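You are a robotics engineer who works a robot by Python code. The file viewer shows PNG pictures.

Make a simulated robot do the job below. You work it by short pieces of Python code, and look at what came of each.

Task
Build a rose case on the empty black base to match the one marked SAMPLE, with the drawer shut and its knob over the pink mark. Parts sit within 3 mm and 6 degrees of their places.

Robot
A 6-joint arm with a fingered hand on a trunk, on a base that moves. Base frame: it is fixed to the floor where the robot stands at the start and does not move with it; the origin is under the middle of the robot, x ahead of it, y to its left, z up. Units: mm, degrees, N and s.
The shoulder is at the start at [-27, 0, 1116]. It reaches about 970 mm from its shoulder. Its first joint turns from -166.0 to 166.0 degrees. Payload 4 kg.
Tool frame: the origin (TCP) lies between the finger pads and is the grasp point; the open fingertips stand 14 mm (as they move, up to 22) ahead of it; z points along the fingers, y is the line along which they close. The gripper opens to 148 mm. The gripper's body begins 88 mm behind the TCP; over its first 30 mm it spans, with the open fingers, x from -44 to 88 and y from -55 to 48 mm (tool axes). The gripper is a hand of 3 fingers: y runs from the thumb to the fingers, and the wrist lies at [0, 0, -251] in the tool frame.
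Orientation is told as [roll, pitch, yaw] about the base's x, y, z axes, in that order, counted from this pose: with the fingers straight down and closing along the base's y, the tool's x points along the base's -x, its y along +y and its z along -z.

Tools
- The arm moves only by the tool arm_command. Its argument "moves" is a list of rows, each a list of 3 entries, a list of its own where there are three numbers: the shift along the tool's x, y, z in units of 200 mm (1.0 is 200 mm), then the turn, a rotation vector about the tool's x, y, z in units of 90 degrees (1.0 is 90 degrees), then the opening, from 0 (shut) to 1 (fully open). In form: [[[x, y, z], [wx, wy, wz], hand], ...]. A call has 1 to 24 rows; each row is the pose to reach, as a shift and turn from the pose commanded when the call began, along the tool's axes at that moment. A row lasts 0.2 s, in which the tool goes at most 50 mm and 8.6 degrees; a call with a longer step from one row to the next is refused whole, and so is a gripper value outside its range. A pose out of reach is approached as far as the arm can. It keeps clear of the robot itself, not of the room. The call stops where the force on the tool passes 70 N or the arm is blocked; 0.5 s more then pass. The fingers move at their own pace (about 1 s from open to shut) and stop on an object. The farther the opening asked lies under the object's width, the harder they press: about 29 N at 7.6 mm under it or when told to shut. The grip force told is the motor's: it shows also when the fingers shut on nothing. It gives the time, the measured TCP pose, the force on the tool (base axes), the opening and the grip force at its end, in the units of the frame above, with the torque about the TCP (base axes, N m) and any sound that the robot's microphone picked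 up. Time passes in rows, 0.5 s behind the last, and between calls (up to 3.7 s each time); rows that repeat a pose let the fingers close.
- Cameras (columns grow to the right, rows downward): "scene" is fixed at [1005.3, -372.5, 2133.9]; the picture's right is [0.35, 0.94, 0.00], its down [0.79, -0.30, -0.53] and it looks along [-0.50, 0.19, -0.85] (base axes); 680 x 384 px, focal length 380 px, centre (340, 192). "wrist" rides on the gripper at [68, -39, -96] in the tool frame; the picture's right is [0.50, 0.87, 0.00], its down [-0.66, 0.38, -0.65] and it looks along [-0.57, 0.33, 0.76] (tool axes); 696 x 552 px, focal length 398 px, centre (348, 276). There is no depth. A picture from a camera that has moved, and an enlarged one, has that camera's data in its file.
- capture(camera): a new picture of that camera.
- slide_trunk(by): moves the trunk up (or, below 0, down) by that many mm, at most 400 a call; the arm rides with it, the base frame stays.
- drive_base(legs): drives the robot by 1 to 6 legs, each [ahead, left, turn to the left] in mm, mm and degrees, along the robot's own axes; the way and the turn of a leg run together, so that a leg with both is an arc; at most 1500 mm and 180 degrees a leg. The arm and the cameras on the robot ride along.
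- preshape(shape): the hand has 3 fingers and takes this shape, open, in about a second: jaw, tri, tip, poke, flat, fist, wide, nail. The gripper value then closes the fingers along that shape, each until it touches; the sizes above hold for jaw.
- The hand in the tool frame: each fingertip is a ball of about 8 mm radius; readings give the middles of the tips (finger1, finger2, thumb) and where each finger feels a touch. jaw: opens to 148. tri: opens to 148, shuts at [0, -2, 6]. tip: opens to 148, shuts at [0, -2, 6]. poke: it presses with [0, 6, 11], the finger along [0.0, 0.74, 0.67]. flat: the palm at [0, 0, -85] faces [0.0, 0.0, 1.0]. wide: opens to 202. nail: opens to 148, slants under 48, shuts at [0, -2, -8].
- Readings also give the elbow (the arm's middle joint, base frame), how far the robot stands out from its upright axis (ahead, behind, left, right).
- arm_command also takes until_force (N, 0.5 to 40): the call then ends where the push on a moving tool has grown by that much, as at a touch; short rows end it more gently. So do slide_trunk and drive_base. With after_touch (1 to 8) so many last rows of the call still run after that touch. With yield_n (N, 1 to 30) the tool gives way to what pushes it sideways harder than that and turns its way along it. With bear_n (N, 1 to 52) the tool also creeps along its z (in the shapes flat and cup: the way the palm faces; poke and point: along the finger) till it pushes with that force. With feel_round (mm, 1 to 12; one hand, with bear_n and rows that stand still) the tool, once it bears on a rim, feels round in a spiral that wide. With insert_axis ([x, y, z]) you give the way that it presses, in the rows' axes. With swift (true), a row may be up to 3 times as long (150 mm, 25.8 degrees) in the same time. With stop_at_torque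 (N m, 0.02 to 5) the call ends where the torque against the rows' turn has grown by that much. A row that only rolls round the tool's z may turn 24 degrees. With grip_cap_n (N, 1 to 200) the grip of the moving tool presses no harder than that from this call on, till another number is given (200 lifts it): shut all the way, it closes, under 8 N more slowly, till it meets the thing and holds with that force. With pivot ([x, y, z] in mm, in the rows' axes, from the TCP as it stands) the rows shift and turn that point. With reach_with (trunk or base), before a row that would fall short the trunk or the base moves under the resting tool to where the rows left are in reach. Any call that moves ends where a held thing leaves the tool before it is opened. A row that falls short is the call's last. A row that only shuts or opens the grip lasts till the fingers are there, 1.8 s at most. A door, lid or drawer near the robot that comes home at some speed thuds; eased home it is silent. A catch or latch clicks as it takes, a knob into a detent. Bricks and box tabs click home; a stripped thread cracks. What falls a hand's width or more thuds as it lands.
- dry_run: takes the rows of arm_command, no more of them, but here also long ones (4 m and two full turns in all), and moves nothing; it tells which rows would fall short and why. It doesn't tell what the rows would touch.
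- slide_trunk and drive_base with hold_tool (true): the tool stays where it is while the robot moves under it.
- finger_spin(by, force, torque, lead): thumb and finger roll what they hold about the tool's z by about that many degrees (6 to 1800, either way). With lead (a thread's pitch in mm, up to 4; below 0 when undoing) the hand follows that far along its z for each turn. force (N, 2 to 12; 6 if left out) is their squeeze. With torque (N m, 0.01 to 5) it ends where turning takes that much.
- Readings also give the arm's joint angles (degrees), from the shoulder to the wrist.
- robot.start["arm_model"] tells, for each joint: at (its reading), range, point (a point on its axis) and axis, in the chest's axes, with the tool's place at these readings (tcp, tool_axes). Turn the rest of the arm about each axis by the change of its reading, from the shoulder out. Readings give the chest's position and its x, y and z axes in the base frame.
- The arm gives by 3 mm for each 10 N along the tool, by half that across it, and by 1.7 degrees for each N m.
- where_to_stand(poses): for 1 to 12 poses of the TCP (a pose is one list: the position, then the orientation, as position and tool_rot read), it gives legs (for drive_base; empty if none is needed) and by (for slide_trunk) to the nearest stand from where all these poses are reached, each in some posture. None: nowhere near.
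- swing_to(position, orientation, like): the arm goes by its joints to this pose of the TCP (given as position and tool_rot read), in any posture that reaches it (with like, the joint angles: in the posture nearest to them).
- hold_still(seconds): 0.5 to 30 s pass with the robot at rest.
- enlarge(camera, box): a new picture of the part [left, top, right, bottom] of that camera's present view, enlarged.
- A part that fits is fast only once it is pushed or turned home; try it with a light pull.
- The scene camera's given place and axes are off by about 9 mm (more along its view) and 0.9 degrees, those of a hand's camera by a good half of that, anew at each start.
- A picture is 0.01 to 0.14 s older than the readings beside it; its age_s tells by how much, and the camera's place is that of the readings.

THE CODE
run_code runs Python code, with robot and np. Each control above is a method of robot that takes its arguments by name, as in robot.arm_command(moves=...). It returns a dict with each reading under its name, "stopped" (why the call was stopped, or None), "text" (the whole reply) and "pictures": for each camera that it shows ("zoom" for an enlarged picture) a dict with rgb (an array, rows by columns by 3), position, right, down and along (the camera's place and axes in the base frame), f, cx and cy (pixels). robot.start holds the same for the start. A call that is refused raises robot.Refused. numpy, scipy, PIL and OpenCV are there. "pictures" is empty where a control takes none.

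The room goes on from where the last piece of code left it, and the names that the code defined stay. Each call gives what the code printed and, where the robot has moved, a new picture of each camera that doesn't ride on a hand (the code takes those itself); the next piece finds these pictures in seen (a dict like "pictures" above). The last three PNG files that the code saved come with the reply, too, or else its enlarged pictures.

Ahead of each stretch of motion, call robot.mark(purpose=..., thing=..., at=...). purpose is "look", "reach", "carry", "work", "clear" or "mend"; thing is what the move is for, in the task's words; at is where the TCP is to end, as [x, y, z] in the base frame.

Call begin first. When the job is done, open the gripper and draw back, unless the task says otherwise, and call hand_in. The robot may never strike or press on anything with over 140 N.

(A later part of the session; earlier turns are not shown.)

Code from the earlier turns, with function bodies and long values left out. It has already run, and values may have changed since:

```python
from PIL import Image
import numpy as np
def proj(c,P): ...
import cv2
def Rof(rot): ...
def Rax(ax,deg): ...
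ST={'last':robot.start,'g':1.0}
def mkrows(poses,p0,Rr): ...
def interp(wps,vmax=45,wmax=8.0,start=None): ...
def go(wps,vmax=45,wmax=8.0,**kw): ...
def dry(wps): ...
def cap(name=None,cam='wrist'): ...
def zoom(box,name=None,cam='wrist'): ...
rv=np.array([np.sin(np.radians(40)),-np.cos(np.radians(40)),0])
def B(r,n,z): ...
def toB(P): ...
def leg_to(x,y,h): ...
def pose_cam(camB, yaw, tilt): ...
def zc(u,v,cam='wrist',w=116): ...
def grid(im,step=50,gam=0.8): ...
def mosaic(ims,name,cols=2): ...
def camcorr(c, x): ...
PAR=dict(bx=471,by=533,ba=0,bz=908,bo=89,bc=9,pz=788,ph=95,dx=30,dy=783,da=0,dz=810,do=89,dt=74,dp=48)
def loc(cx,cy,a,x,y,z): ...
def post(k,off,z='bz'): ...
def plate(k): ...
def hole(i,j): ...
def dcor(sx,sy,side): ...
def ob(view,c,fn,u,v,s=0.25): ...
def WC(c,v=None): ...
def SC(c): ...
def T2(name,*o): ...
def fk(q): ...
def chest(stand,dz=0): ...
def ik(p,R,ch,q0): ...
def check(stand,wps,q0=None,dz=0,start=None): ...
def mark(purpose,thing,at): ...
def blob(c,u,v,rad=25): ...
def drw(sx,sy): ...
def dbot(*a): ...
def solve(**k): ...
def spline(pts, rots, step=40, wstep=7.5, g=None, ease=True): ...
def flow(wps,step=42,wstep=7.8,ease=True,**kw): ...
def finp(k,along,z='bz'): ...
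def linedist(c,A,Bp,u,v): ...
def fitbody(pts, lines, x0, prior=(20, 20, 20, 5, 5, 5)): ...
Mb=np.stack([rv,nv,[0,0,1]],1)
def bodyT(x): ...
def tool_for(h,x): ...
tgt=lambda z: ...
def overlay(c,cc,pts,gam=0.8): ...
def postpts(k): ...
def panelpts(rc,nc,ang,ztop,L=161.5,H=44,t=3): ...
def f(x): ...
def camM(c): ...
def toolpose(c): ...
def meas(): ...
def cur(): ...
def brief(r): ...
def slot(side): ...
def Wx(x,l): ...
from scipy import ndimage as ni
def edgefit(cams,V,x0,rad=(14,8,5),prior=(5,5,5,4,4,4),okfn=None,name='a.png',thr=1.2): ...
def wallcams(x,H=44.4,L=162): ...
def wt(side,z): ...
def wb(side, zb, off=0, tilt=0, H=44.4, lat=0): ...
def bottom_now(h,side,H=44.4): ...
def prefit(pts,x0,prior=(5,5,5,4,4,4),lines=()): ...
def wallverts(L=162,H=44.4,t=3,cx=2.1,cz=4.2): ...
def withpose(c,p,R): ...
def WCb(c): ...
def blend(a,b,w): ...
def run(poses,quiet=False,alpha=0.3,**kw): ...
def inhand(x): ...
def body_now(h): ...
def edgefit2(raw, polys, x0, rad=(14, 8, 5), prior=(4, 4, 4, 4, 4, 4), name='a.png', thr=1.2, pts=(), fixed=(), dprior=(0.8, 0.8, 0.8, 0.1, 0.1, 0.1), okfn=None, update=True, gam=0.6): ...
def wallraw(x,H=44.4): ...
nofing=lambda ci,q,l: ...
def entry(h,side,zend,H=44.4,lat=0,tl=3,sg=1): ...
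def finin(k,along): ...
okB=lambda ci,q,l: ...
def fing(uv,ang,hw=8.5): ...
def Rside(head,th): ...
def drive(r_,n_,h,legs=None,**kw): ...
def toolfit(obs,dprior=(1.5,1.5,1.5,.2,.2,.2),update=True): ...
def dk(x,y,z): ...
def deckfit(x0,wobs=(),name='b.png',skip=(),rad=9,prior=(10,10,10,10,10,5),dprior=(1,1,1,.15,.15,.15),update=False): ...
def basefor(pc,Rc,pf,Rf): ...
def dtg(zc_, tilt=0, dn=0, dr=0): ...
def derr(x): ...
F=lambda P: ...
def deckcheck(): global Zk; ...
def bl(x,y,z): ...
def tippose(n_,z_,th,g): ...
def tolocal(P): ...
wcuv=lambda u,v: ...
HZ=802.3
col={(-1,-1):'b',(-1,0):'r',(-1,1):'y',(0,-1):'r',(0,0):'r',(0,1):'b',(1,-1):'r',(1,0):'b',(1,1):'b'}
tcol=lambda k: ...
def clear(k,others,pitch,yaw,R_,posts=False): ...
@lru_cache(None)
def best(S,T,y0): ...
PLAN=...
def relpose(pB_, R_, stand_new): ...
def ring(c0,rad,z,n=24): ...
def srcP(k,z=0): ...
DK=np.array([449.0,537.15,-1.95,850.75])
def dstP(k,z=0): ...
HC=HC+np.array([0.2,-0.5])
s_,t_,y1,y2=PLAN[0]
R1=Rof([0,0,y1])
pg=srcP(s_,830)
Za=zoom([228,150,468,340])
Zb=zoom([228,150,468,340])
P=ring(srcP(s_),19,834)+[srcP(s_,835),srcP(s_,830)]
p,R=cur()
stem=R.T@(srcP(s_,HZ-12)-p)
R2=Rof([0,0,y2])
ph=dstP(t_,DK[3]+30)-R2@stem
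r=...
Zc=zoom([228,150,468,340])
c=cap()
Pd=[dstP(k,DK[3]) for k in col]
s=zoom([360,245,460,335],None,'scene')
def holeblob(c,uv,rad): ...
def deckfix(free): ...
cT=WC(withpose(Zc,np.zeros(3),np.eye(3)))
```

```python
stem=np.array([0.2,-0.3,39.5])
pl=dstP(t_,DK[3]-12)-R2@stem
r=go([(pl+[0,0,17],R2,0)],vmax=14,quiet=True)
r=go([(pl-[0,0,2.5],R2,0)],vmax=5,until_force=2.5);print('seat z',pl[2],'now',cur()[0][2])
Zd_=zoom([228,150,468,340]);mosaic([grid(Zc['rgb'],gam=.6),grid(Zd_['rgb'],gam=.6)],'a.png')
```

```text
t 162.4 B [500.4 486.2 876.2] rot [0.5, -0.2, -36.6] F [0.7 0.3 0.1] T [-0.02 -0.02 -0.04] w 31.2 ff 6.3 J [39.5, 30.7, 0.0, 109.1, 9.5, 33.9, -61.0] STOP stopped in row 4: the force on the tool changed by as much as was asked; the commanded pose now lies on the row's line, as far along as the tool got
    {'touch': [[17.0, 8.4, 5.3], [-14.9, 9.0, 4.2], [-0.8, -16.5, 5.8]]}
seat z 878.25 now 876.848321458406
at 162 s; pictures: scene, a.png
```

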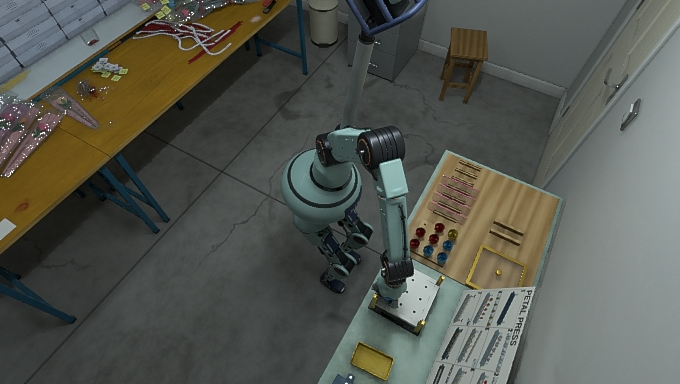

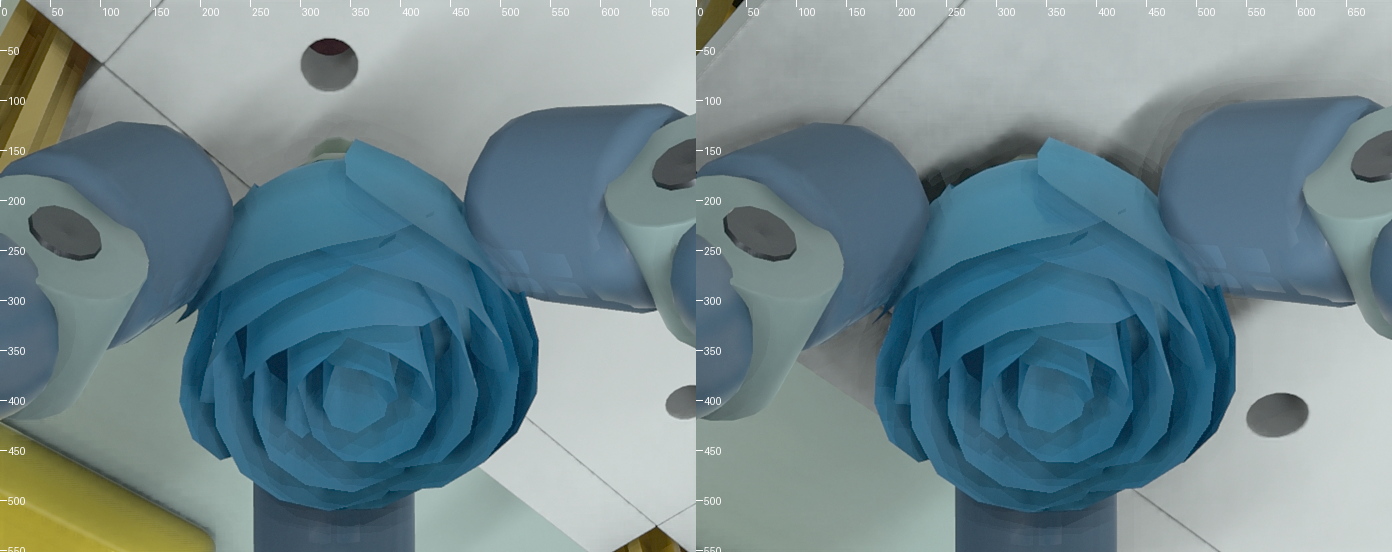

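```python
NAME={'b':'blue rose','r':'red rose','y':'yellow rose'};placed=[]
def release_rose(i,top=None):
    p,R=cur();mark('clear',NAME[col[PLAN[i][0]]],p+[0,0,75])
    r=run([(p,R,0.22),(p,R,0.27),(p,R,0.27)]+interp([(p+[0,0,28],R,0.27)],14)+[(p+[0,0,52],R,0.29),(p+[0,0,75],R,0.31)],quiet=True);placed.append(PLAN[i][1]);return r
def fetch(i):
    global stem,R2,Zc,Zb,Za
    s_,t_,y1,y2=PLAN[i];R1=Rof([0,0,y1]);R2=Rof([0,0,y2]);off=R1@np.array([0.4,1.0,0]);pg=srcP(s_,830)-off;nm=NAME[col[s_]]
    mark('reach',nm,pg);p,R=cur()
    mid=(p+pg)/2;mid[2]=958
    r=flow([(mid,R1,0.32),(pg+[0,0,62]+(mid-pg)*[.06,.06,0],R1,0.32),(pg+[0,0,34],R1,0.32)],step=45,quiet=True)
    r=go([(pg,R1,0.32)],vmax=12,quiet=True)
    Za=zoom([228,150,468,340]);P=ring(srcP(s_),19,834)+[srcP(s_,835)];Ia=overlay(Za,WCb(Za),P,.6)
    r=run([(pg,R1,0.0)]*5);print(np.mean(r['fingertips'],0))
    Zb=zoom([228,150,468,340])
    if not(26<r['grip_width']<36): mosaic([Ia,grid(Zb['rgb'],gam=.6)],'a.png');print('GRIP?');return
    p,R=cur();stem=R.T@(srcP(s_,HZ-12)-p);ph=dstP(t_,DK[3]+30)-R2@stem
    mark('carry',nm,dstP(t_,DK[3]-12)-R2@stem)
    d=(ph-p)*[1,1,0];d/=np.linalg.norm(d);p0=p*[1,1,0];h0=ph*[1,1,0]
    r=run(interp([(p+[0,0,20],R,0)],10)+spline([p+[0,0,20],p+d*8+[0,0,70],p0+d*70+[0,0,955],h0-d*45+[0,0,966],ph+[0,0,22],ph],[R,R,R2,R2,R2,R2],42,7,[0]*6))
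    Zc=zoom([228,150,468,340]);n=deckfix([k for k in col if k not in placed]);Zs=zoom([288,160,404,252])
    Pd=[dstP(k,DK[3]) for k in col];p,R=cur();print('stem',stem)
    e=np.array([.866,-.5,0])*3.4
    s=zoom([365,235,465,330],None,'scene');J=Image.new('RGB',(696,552));J.paste(grid(s['rgb']))
    mosaic([Ia,overlay(Zc,WCb(Zc),Pd,.6),overlay(Zs,WCb(Zs),Pd+[p+R@(stem+e),p+R@(stem+np.array([.5,.866,0])*3.4),p+R@(stem-np.array([.5,.866,0])*3.4)],.6),J],'a.png')
def insert(i,d=(0,0)):
    # d: correction of the stem tip in mm, (picture right, toward the camera)
    t_=PLAN[i][1];st_=stem+np.array([.5,.866,0])*d[0]+np.array([.866,-.5,0])*d[1];pl=dstP(t_,DK[3]-12)-R2@st_
    r=go([(pl+[0,0,17],R2,0)],vmax=14,quiet=True)
    r=go([(pl-[0,0,3],R2,0)],vmax=5,until_force=2.5);dz=cur()[0][2]-pl[2];print('above seat',round(dz,1))
    Z=zoom([228,150,468,340]);a=cv2.cvtColor(Zc['rgb'],cv2.COLOR_RGB2GRAY)[250:470,230:470];b=cv2.cvtColor(Z['rgb'],cv2.COLOR_RGB2GRAY)[200:520,180:520]
    m=cv2.matchTemplate(b,a,cv2.TM_CCOEFF_NORMED);sh=np.array(cv2.minMaxLoc(m)[3])-50;print('shift in hand px',sh,round(m.max(),2))
    ok=dz<2.5 and np.abs(sh).max()<22
    if not ok: mosaic([grid(Zc['rgb'],gam=.6),grid(Z['rgb'],gam=.6)],'a.png')
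    return ok
release_rose(0);fetch(1)
```

```text
track err [-0.6   0.5   0.05] [-0.34 -0.01  0.04]
t 169.4 B [196.7 490.9 829.6] rot [-0.3, 0.1, -36.5] F [ 0.1 -0.3  0.1] T [ 0.01 -0.01 -0.02] w 29.9 ff 6.5 J [0.2, 26.8, 0.0, 129.0, 0.3, 16.5, -14.4] 
    {'touch': [[15.4, 8.8, 5.9], [-15.2, 8.7, 5.8], [0.0, -17.0, 5.2]]}
[-0.73 -0.1   6.17]
  track err [-0.77  0.15  0.79] [-0.09  0.11  0.03]
t 172.4 B [446.3 486.8 920.8] rot [-0.1, 0.1, -36.4] F [ 0.9 -0.5  1.3] T [0.02 0.02 0.02] w 30.0 ff 5.8 J [34.8, 22.2, 0.0, 114.4, 7.8, 37.1, -54.8] 
    {'touch': [[15.7, 8.3, 5.5], [-14.5, 8.3, 5.6], [0.5, -16.5, 5.6]]}
holes used 2
toolfit [-1.78 -0.2   0.51  0.01  0.03 -0.15] res [ 0.8 -0.2 -1.   0.2] [445.73 486.32 921.21]
stem [ 0.24  0.88 39.71]
at 172 s; pictures: scene, a.png
```

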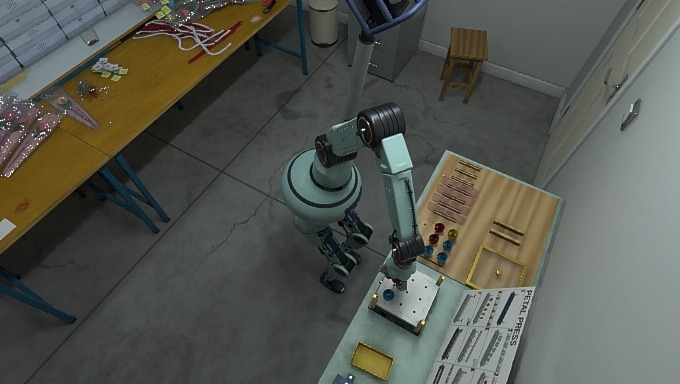

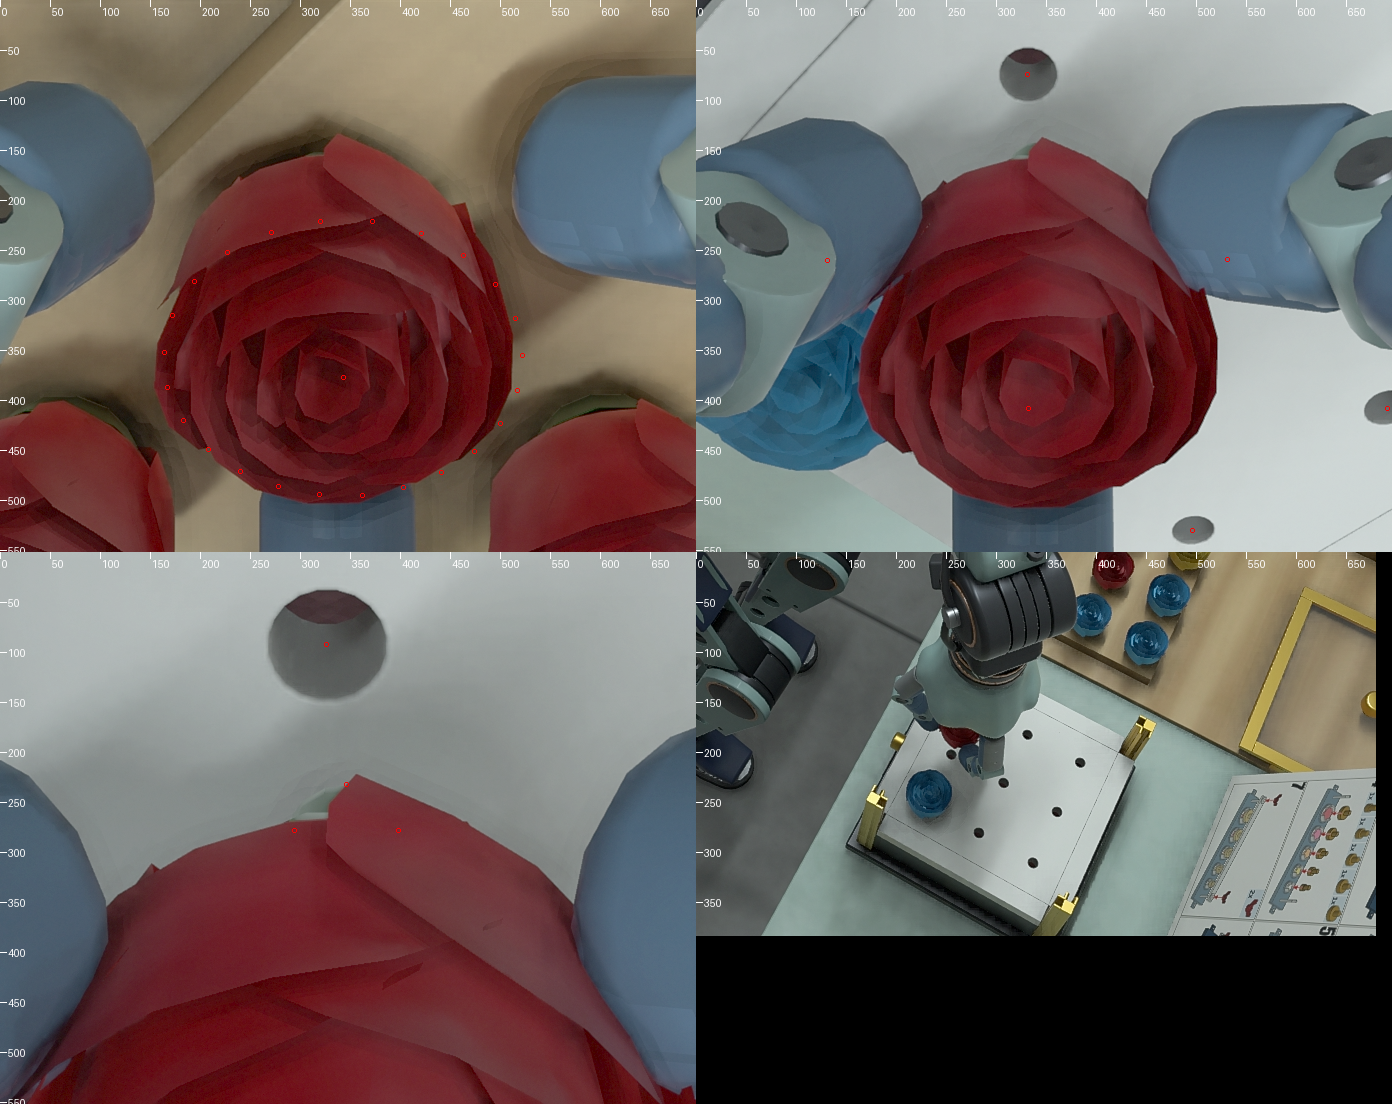

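```python
ST['cmd']=(cur()[0]+rv*0.6,cur()[1])
_deckfix=deckfix
def deckfix(free):
    a=ST['cmd'];n=_deckfix(free);ST['fix']=ST['cmd'];return n,a
_fetch=fetch
def fetch(i):
    global deckfix
    keep={}
    def df(free):
        keep['a']=ST['cmd'];return _deckfix(free)
    deckfix=df;_fetch(i)
    if 'a' in keep: ST['cmd']=blend(keep['a'],ST['cmd'],0.7)
if insert(1,(-0.3,-0.4)): release_rose(1);fetch(2)
```

```text
t 174.9 B [448.  485.9 877.4] rot [-0.1, 0.0, -36.4] F [0.1 0.3 1.1] T [-0.02 -0.01 -0.01] w 30.2 ff 5.9 J [34.4, 27.4, 0.0, 115.0, 8.9, 31.2, -55.7] STOP stopped in row 4: the force on the tool changed by as much as was asked; the commanded pose now lies on the row's line, as far along as the tool got
    {'touch': [[14.9, 9.5, 6.3], [-15.2, 8.7, 6.1], [0.0, -16.6, 6.6]]}
above seat -1.2
shift in hand px [1 2] 0.96
  track err [ 0.2  -0.34  0.03] [0.02 0.02 0.09]
t 181.6 B [253.5 488.4 829.9] rot [-0.1, 0.0, -36.4] F [-0.2  0.4 -0. ] T [-0.01  0.01  0.02] w 32.4 ff 5.8 J [8.7, 27.0, 0.0, 128.7, 4.6, 16.4, -27.0] 
    {'touch': [[15.5, 9.4, 5.0], [-15.0, 8.2, 6.2], [0.2, -18.0, 4.8]]}
[-0.27  0.07  5.77]
  track err [0.1  0.95 0.1 ] [0.   0.25 0.11]
t 185.0 B [500.3 535.9 920.4] rot [0.2, 0.2, -6.4] F [ 0.7 -0.1 -0.4] T [ 0.02 -0.03  0.03] w 32.5 ff 6.5 J [36.5, 30.3, 0.0, 99.2, 7.2, 44.4, -85.4] 
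    {'touch': [[15.3, 8.9, 5.0], [-15.0, 7.8, 6.3], [0.2, -18.0, 4.8]]}
holes used 2
toolfit [-0.52  0.18  0.52  0.    0.07 -0.08] res [ 0.5  0.9 -0.5 -0.9] [499.47 535.41 921.01]
stem [ 0.43  1.11 39.71]
at 185 s; pictures: scene, a.png
```

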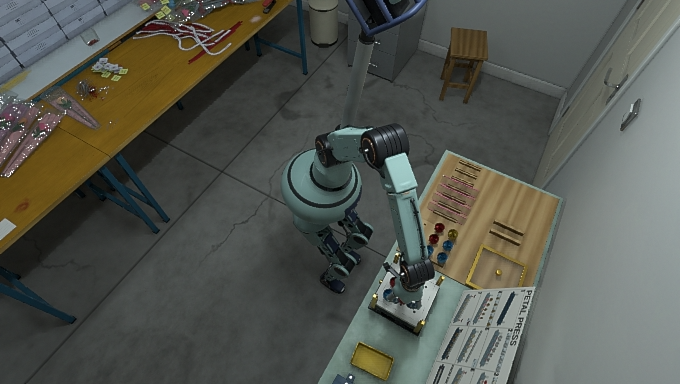

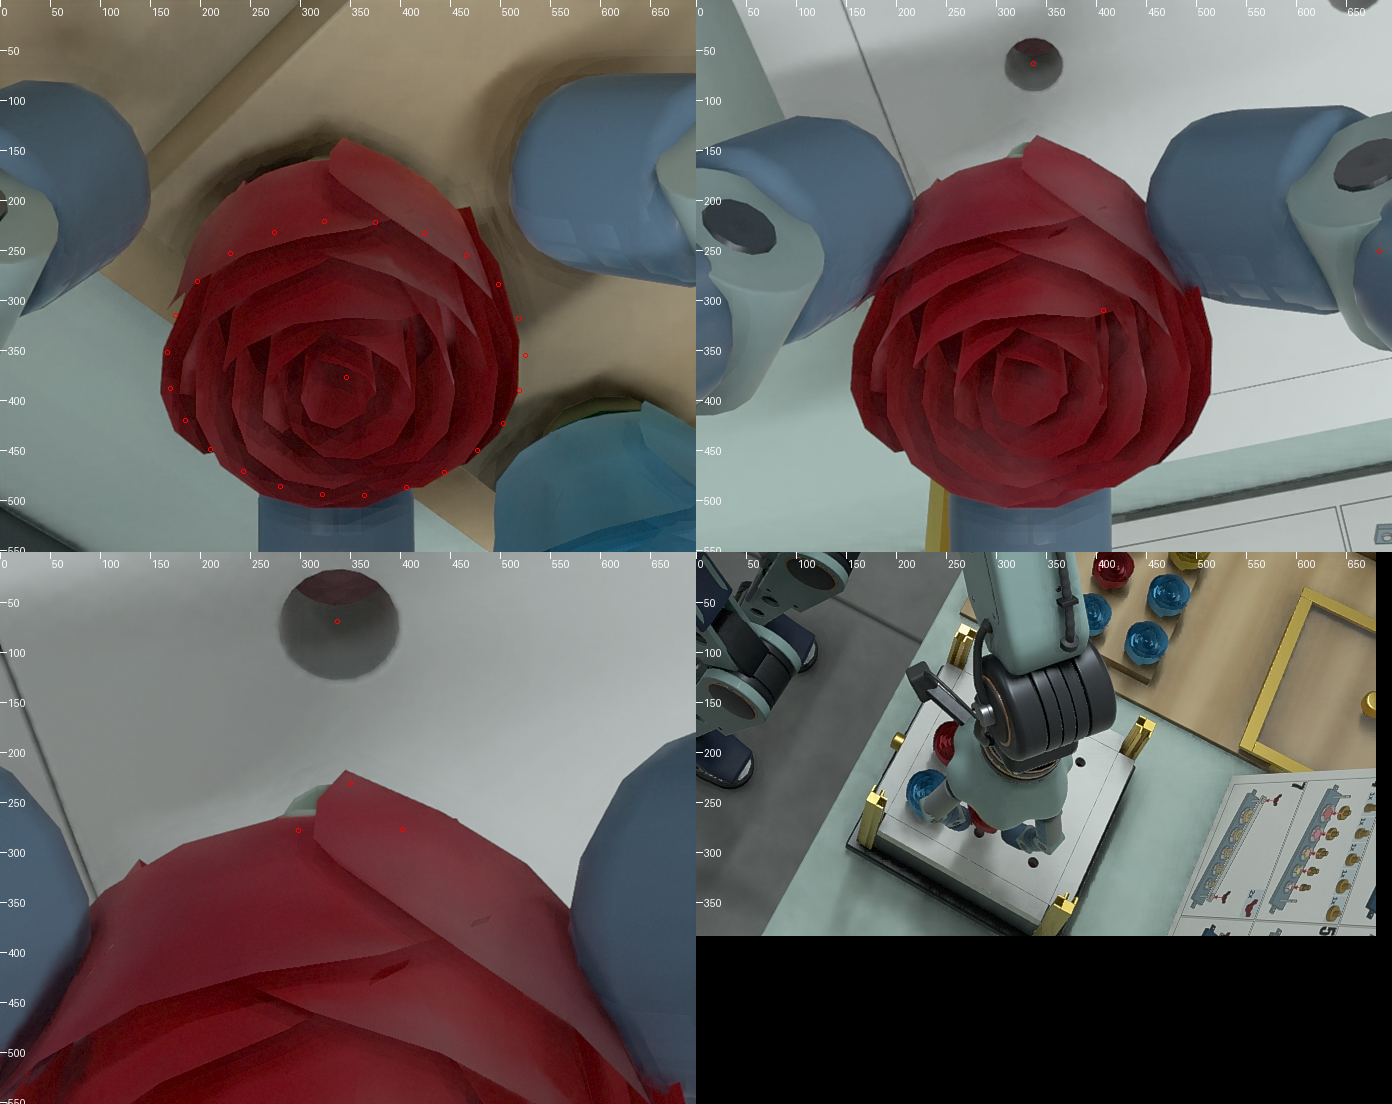

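```python
if insert(2,(-1.0,0)): release_rose(2);fetch(3)
```

```text
t 187.5 B [499.4 534.5 876.4] rot [0.0, -0.4, -6.4] F [-0.1  0.8  1.4] T [-0.01 -0.02  0.01] w 32.5 ff 5.8 J [36.0, 34.4, 0.0, 100.5, 7.6, 38.4, -85.7] STOP stopped in row 4: the force on the tool changed by as much as was asked; the commanded pose now lies on the row's line, as far along as the tool got
    {'touch': [[15.7, 9.4, 4.8], [-14.9, 8.1, 5.9], [-0.1, -17.9, 5.1]]}
above seat -1.9
shift in hand px [0 1] 0.97
  track err [-0.77  0.51  0.9 ] [-0.29  0.22  0.1 ]
t 194.7 B [144.  604.7 830.7] rot [-0.1, 0.4, -6.4] F [-0.1  0.2  0.4] T [ 0.01 -0.01 -0.02] w 31.7 ff 5.5 J [-5.9, 35.6, 0.0, 106.0, -1.0, 30.5, -37.2] 
    {'touch': [[15.8, 9.0, 6.2], [-14.9, 8.5, 5.5], [-0.7, -16.7, 6.5]]}
[ 0.13 -0.17  5.9 ]
  track err [-1.1  -1.78  1.44] [-0.21 -0.01 -0.03]
t 197.8 B [449.  535.3 922. ] rot [-0.2, 0.2, -6.5] F [-0.5 -1.  -0.2] T [0.01 0.02 0.01] w 31.7 ff 5.8 J [31.5, 26.5, 0.0, 105.5, 6.1, 41.4, -79.8] 
    {'touch': [[15.1, 9.3, 5.6], [-15.1, 7.9, 5.9], [0.3, -16.7, 6.1]]}
holes used 1
toolfit [-1.22  0.01  0.12  0.    0.02  0.  ] res [ 0.2 -0. ] [448.15 536.27 921.27]
stem [ 0.26  0.74 39.97]
at 198 s; pictures: scene, a.png
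```

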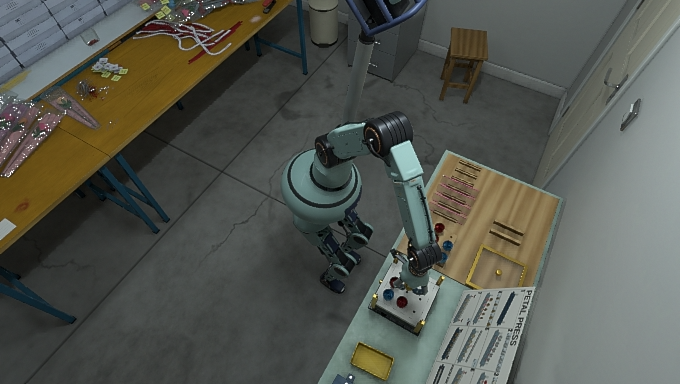

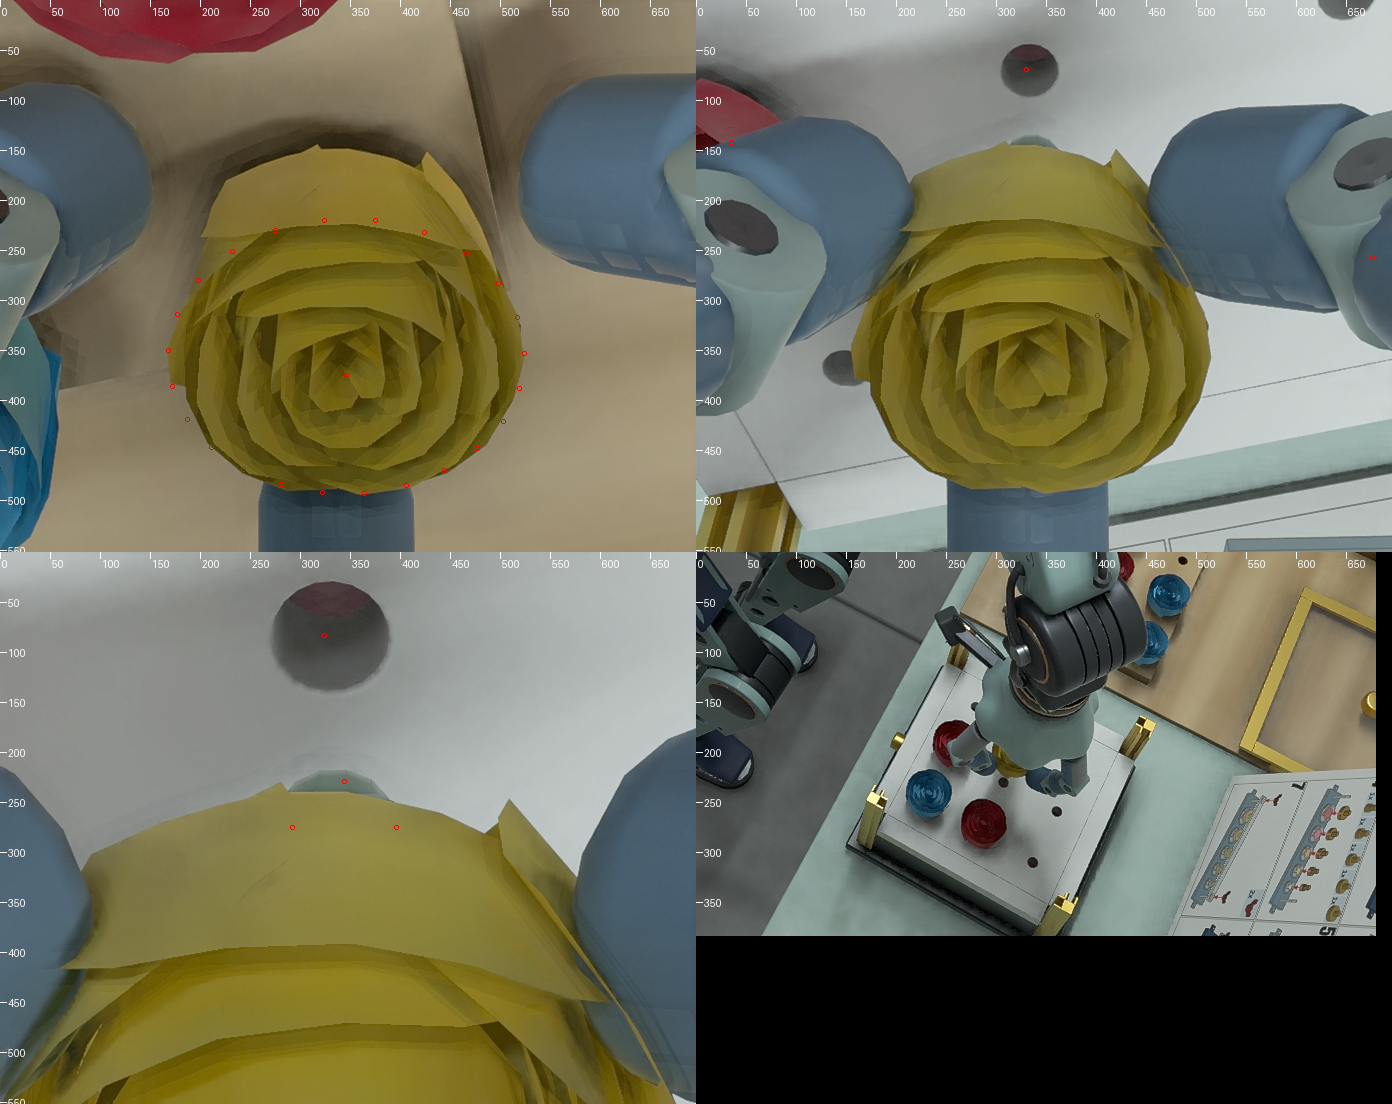

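```python
if insert(3,(-0.8,0.3)): release_rose(3);fetch(4)
```

```text
t 200.3 B [450.2 538.  879.5] rot [-0.3, 0.1, -6.5] F [ 0.5 -0.   0.7] T [ 0.01 -0.02  0.02] w 31.7 ff 5.6 J [31.0, 31.4, 0.0, 105.6, 6.6, 36.3, -80.0] STOP stopped in row 5: the force on the tool changed by as much as was asked; the commanded pose now lies on the row's line, as far along as the tool got
    {'touch': [[16.3, 8.3, 6.1], [-15.0, 8.3, 5.8], [-0.5, -18.5, 6.6]]}
above seat 0.5
shift in hand px [0 1] 0.96
  track err [-0.19 -0.94  0.48] [ 0.21 -0.01  0.08]
t 207.1 B [200.4 601.4 829.9] rot [0.1, -0.2, -6.4] F [0.1 0.1 0.6] T [-0.02  0.03 -0.02] w 30.9 ff 6.3 J [0.5, 35.1, 0.0, 107.4, 0.3, 29.2, -44.7] 
    {'touch': [[16.4, 9.4, 5.5], [-14.6, 9.0, 5.6], [0.7, -16.6, 6.4]]}
[-0.3  -0.1   5.83]
  track err [-1.86 -2.71  0.21] [ 0.04  0.25 -0.05]
t 210.0 B [396.9 486.  919.9] rot [0.2, 0.2, -6.5] F [-0.2 -0.4 -0.4] T [-0.01 -0.03 -0.02] w 30.9 ff 6.1 J [29.3, 19.0, 0.0, 119.6, 7.3, 34.6, -79.0] 
    {'touch': [[15.1, 9.2, 6.4], [-15.1, 9.2, 5.7], [0.0, -17.2, 5.5]]}
holes used 1
toolfit [-1.7  -1.21 -0.48 -0.02  0.03  0.  ] res [ 0.2 -0.3] [396.09 486.25 920.18]
stem [ 0.2   1.14 39.85]
at 210 s; pictures: scene, a.png
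```

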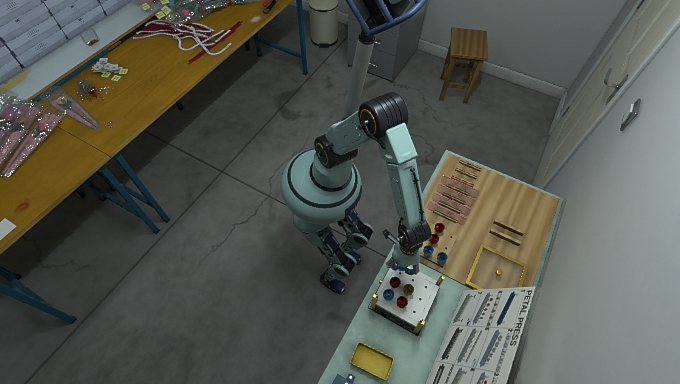

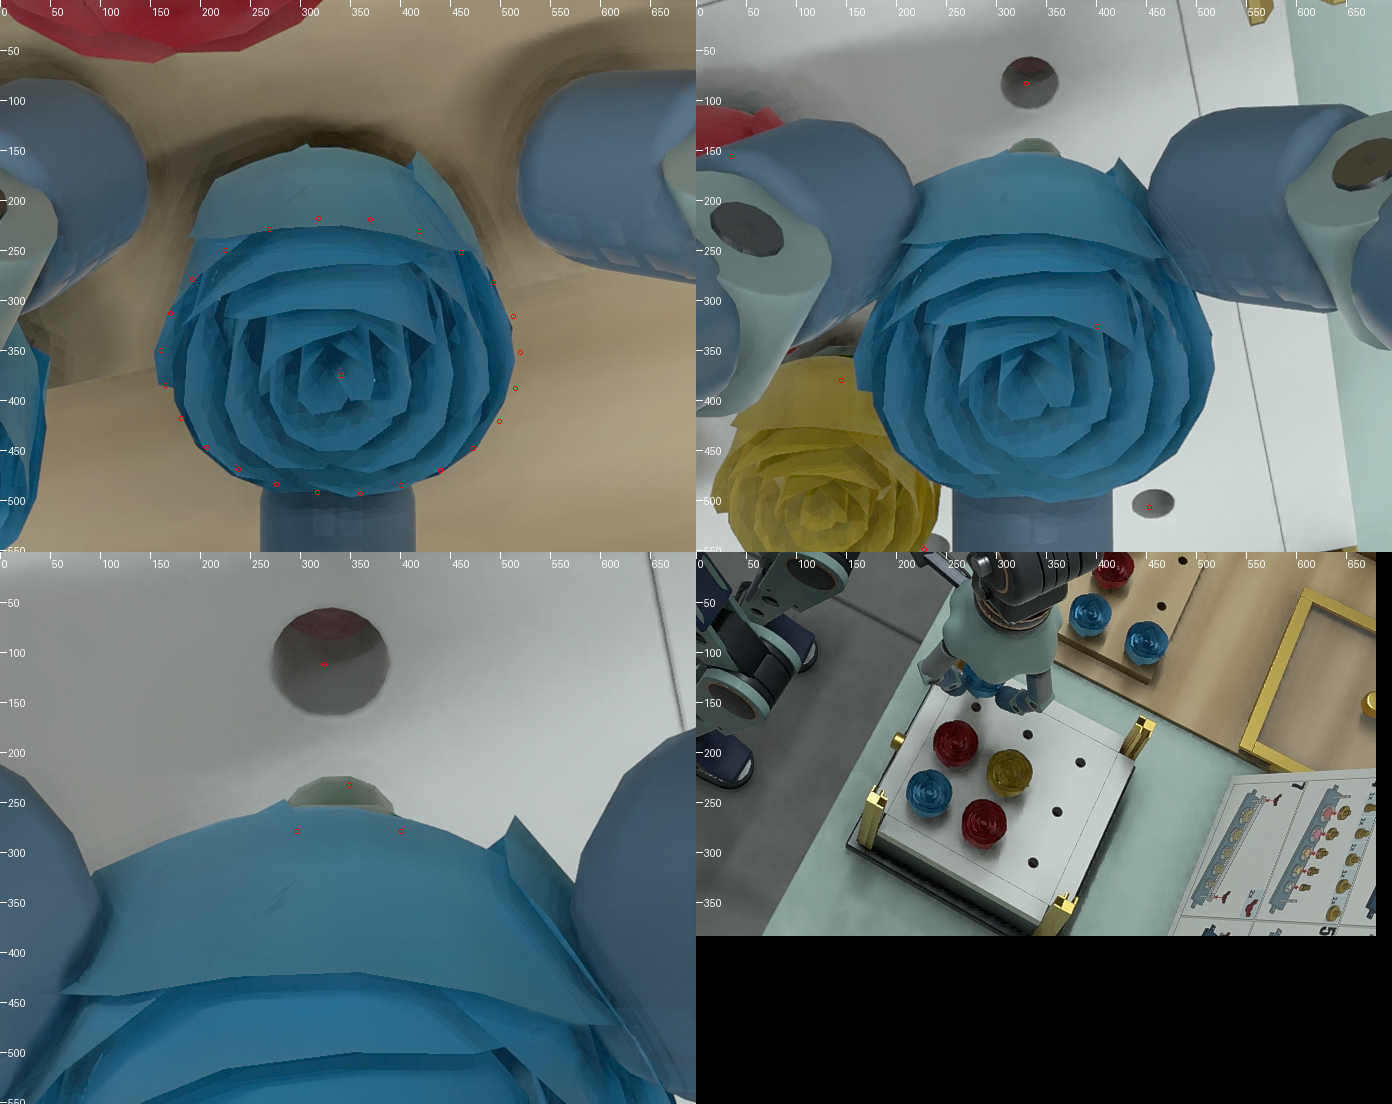

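```python
if insert(4,(-0.8,0.1)): release_rose(4);fetch(5)
```

```text
t 212.5 B [397.9 488.9 877.1] rot [0.2, 0.1, -6.5] F [-0.5 -0.1 -0.1] T [ 0.   -0.01 -0.02] w 31.1 ff 5.5 J [28.8, 24.9, 0.0, 119.6, 8.5, 28.8, -80.0] STOP stopped in row 5: the force on the tool changed by as much as was asked; the commanded pose now lies on the row's line, as far along as the tool got
    {'touch': [[16.0, 8.7, 5.6], [-15.7, 8.9, 5.6], [-0.5, -16.7, 5.8]]}
above seat -1.6
shift in hand px [1 1] 0.98
  track err [ 1.51  1.31 -0.86] [ 0.03 -0.01 -0.  ]
t 220.1 B [144.8 548.9 829.1] rot [0.0, 0.0, -6.5] F [-0.4  0.1  0.6] T [0.01 0.   0.01] w 31.4 ff 5.6 J [-6.7, 31.2, 0.0, 117.5, -2.4, 23.3, -35.1] 
    {'touch': [[15.9, 8.5, 5.6], [-14.7, 7.9, 5.6], [-0.1, -17.3, 5.0]]}
[ 0.63 -0.2   5.8 ]
  track err [ 1.08 -0.56  0.7 ] [-0.07  0.07  0.01]
t 223.1 B [401.3 538.5 920.9] rot [0.0, 0.1, -6.5] F [-0.6  0.4 -0.3] T [ 0.   -0.01  0.03] w 32.1 ff 6.0 J [26.3, 24.1, 0.0, 109.8, 5.7, 39.0, -74.5] 
    {'touch': [[16.3, 9.1, 4.6], [-14.4, 8.4, 5.1], [-0.8, -16.7, 6.4]]}
holes used 0
stem [ 1.    1.02 39.44]
at 223 s; pictures: scene, a.png
```

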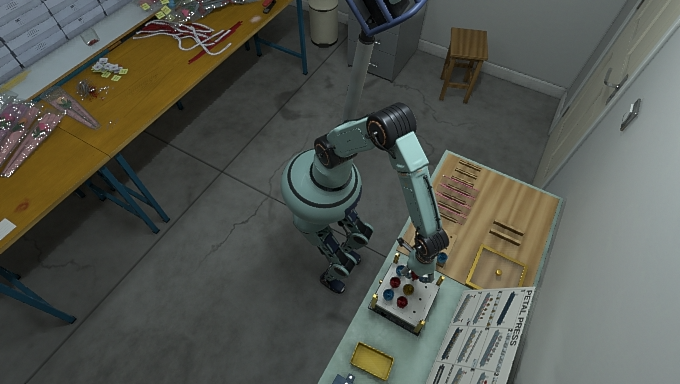

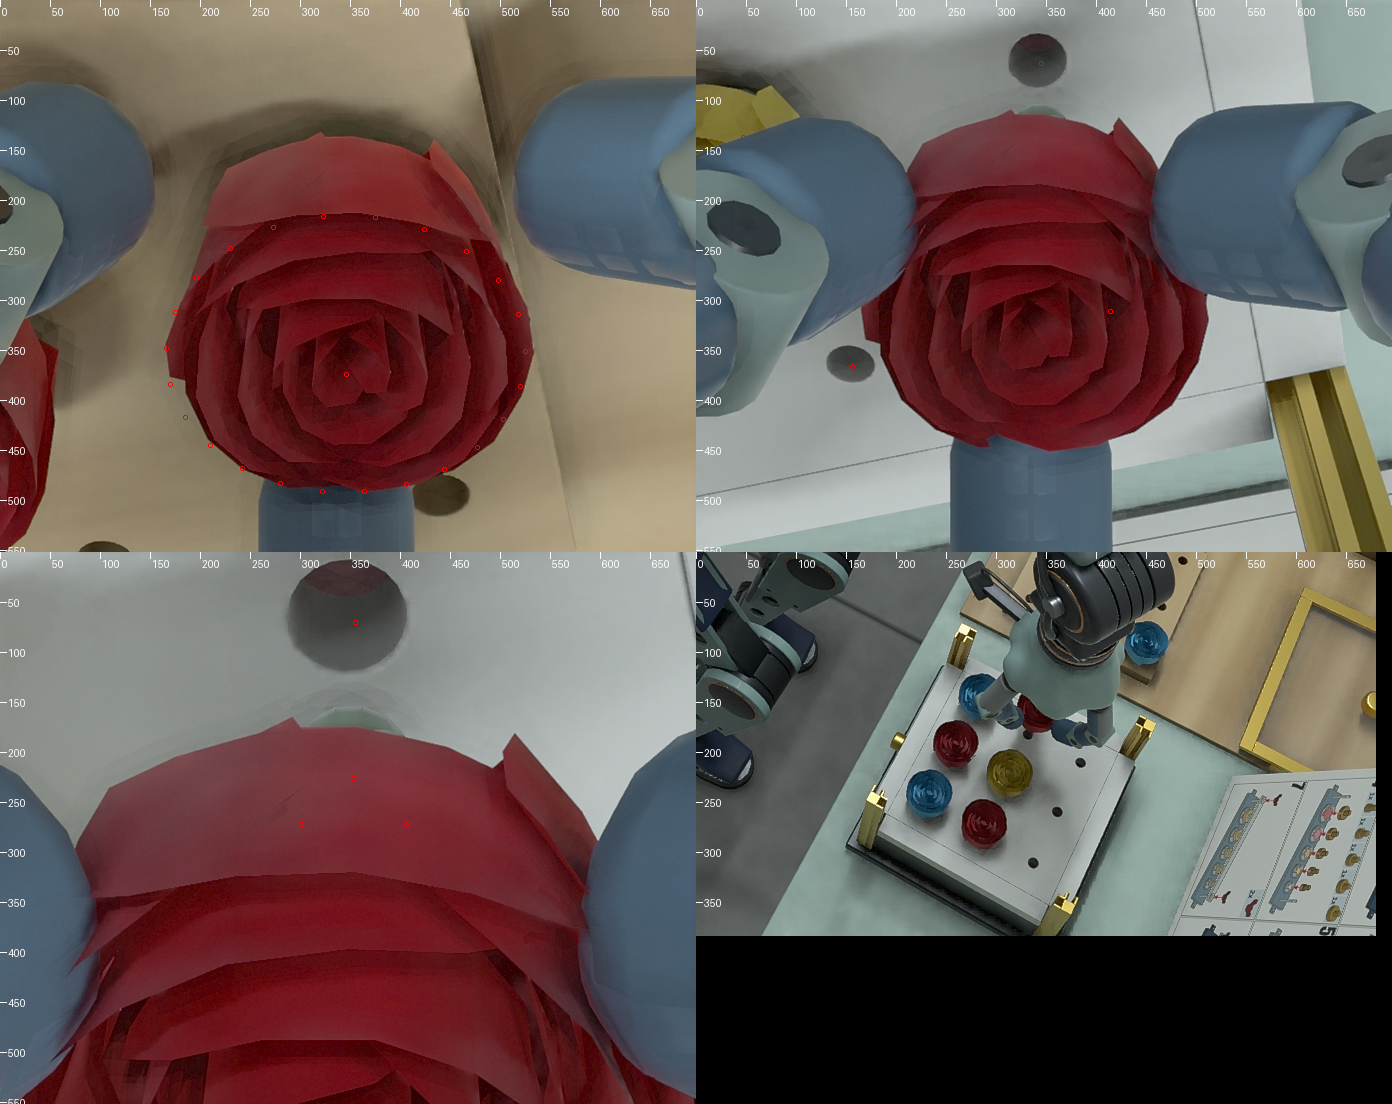

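```python
cT=WC(withpose(Zc,np.zeros(3),np.eye(3)));Zs=zoom([288,160,404,252]);cS=WC(withpose(Zs,np.zeros(3),np.eye(3)))
e1=np.array([.866,-.5,0]);e2=np.array([.5,.866,0])
for dz in(0,5,6,7,8):
    rg=np.array([proj(cT,P+[0.2,0.1,0]) for P in ring([0,0],19.2,-4+dz,72)])
    print(dz,rg[:,0].min().round(0),rg[:,0].max().round(0),rg[:,1].max().round(0),'stem apex',proj(cS,np.array([0.2,0.3,39.7+dz])+e1*3.8))
mosaic([grid(Zb['rgb'],gam=.6),grid(Zc['rgb'],gam=.6)],'a.png')
toolfit([(Zs,dstP((-1,0),DK[3]),(347,62)),(Zc,dstP((0,1),DK[3]),(154,364))],update=False)
```

```text
0 156.0 518.0 495.0 stem apex [337.96 223.29]
5 161.0 513.0 465.0 stem apex [337.7  186.32]
6 162.0 512.0 459.0 stem apex [337.65 179.14]
7 163.0 511.0 453.0 stem apex [337.6  172.03]
8 164.0 509.0 447.0 stem apex [337.54 164.99]
toolfit [-0.34  0.77  0.12 -0.    0.03 -0.09] res [ 0.3  0.3 -0.6 -0.5] [400.53 539.4  920.52]
at 223 s; pictures: a.png
```

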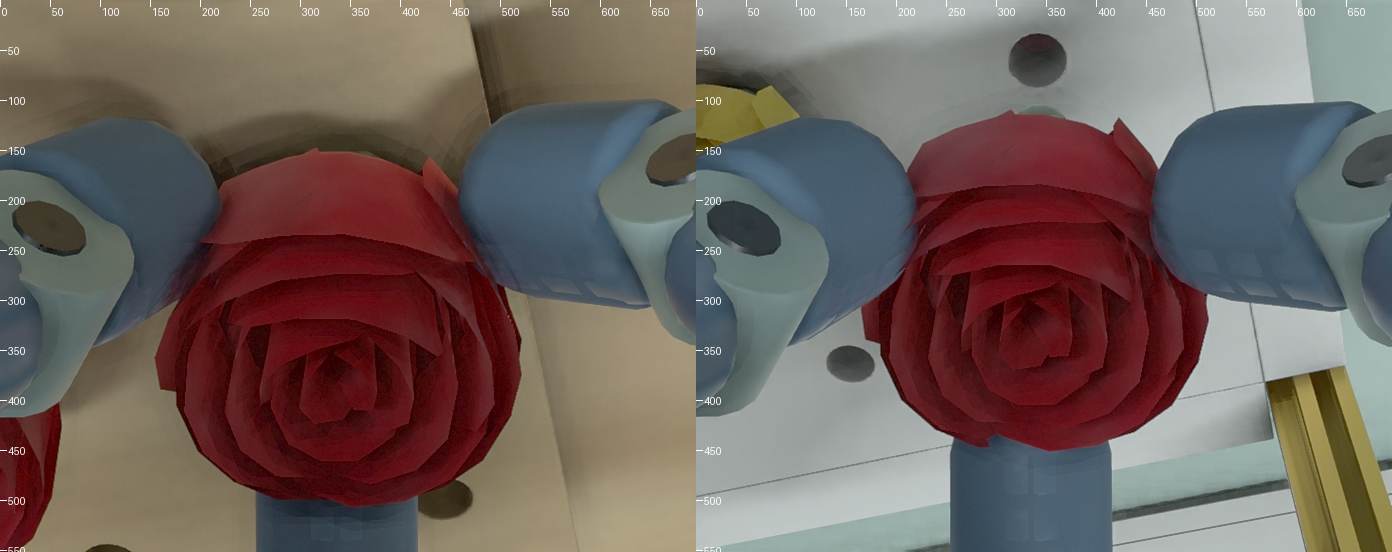

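```python
ST['cmd']=(cur()[0]+Mb@np.array([-.25,.55,.1]),cur()[1]);stem=np.array([0.2,0.3,48.0])
if insert(5,(0.85,0.4)): release_rose(5);fetch(6)
```

```text
t 225.6 B [400.9 539.5 884.2] rot [0.0, 0.0, -6.5] F [-0.4 -0.5  0.9] T [-0.02  0.02 -0.03] w 32.7 ff 6.0 J [26.0, 28.1, 0.0, 110.5, 6.2, 34.4, -74.8] STOP stopped in row 4: the force on the tool changed by as much as was asked; the commanded pose now lies on the row's line, as far along as the tool got
    {'touch': [[15.5, 8.5, 5.4], [-15.5, 8.9, 5.3], [0.3, -16.5, 5.3]]}
above seat -2.6
shift in hand px [-1 25] 0.85
at 226 s; pictures: scene, a.png
```

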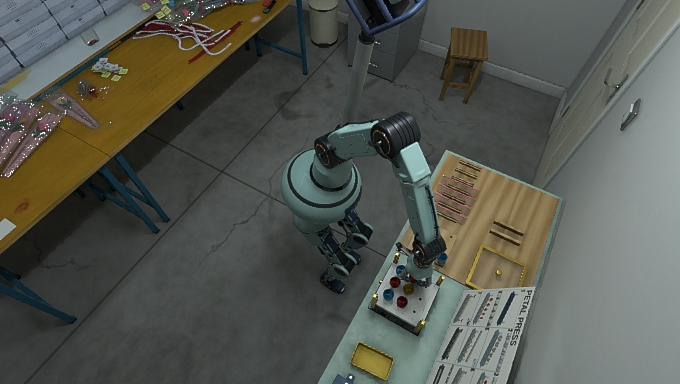

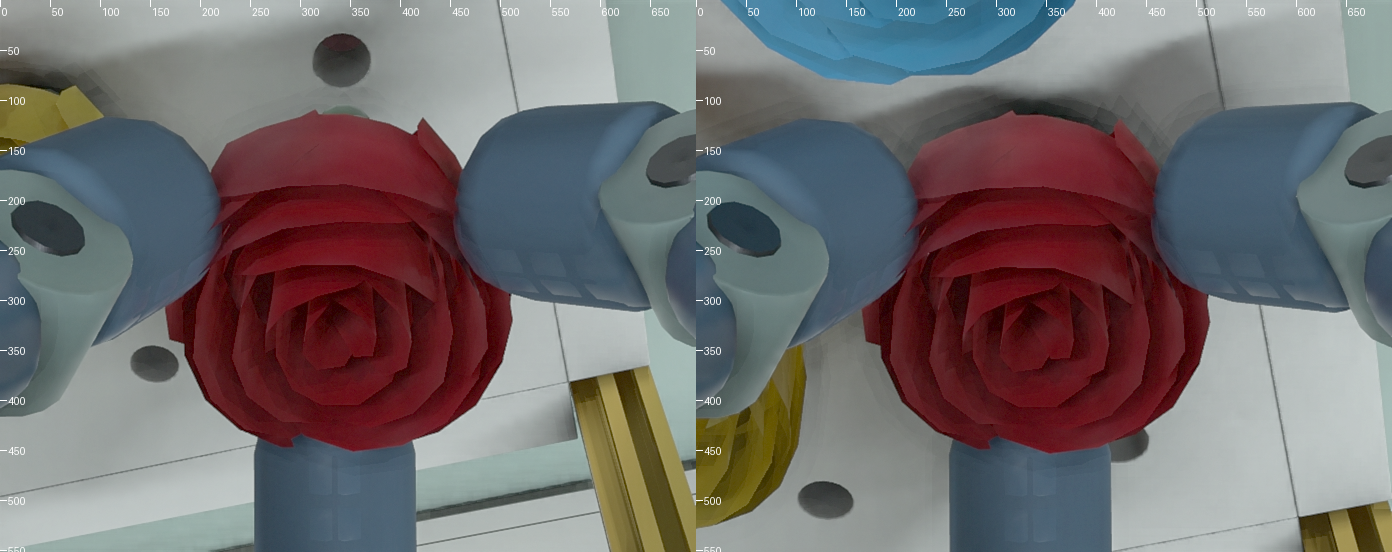

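```python
release_rose(5);fetch(6)
```

```text
track err [ 0.54  1.57 -0.41] [ 0.03 -0.    0.03]
t 232.0 B [257.7 601.9 829.2] rot [0.0, 0.0, -6.5] F [-0.3 -0.4  0.5] T [0.05 0.01 0.02] w 31.2 ff 4.4 J [7.1, 35.7, 0.0, 106.3, 2.0, 30.1, -52.6] 
    {'touch': [[15.4, 8.8, 5.3], [-14.3, 8.6, 6.3], [-0.2, -17.6, 6.1]]}
[ 0.1  -0.13  5.83]
  track err [-0.21 -0.54  1.78] [-0.03  0.04  0.07]
t 235.0 B [501.7 585.3 921.4] rot [0.0, 0.1, -6.5] F [ 0.2 -0.1  0.6] T [-0.01 -0.01 -0.01] w 31.7 ff 4.3 J [33.6, 35.0, 0.0, 89.3, 5.9, 49.1, -81.1] 
    {'touch': [[15.5, 9.2, 5.4], [-15.2, 7.9, 5.4], [0.7, -17.8, 6.0]]}
holes used 2
toolfit [-0.37 -0.63  0.26 -0.01  0.07 -0.09] res [ 0.6  1.2 -0.6 -1.3] [501.29 584.57 921.12]
stem [ 0.85  0.77 39.58]
at 235 s; pictures: scene, a.png
```

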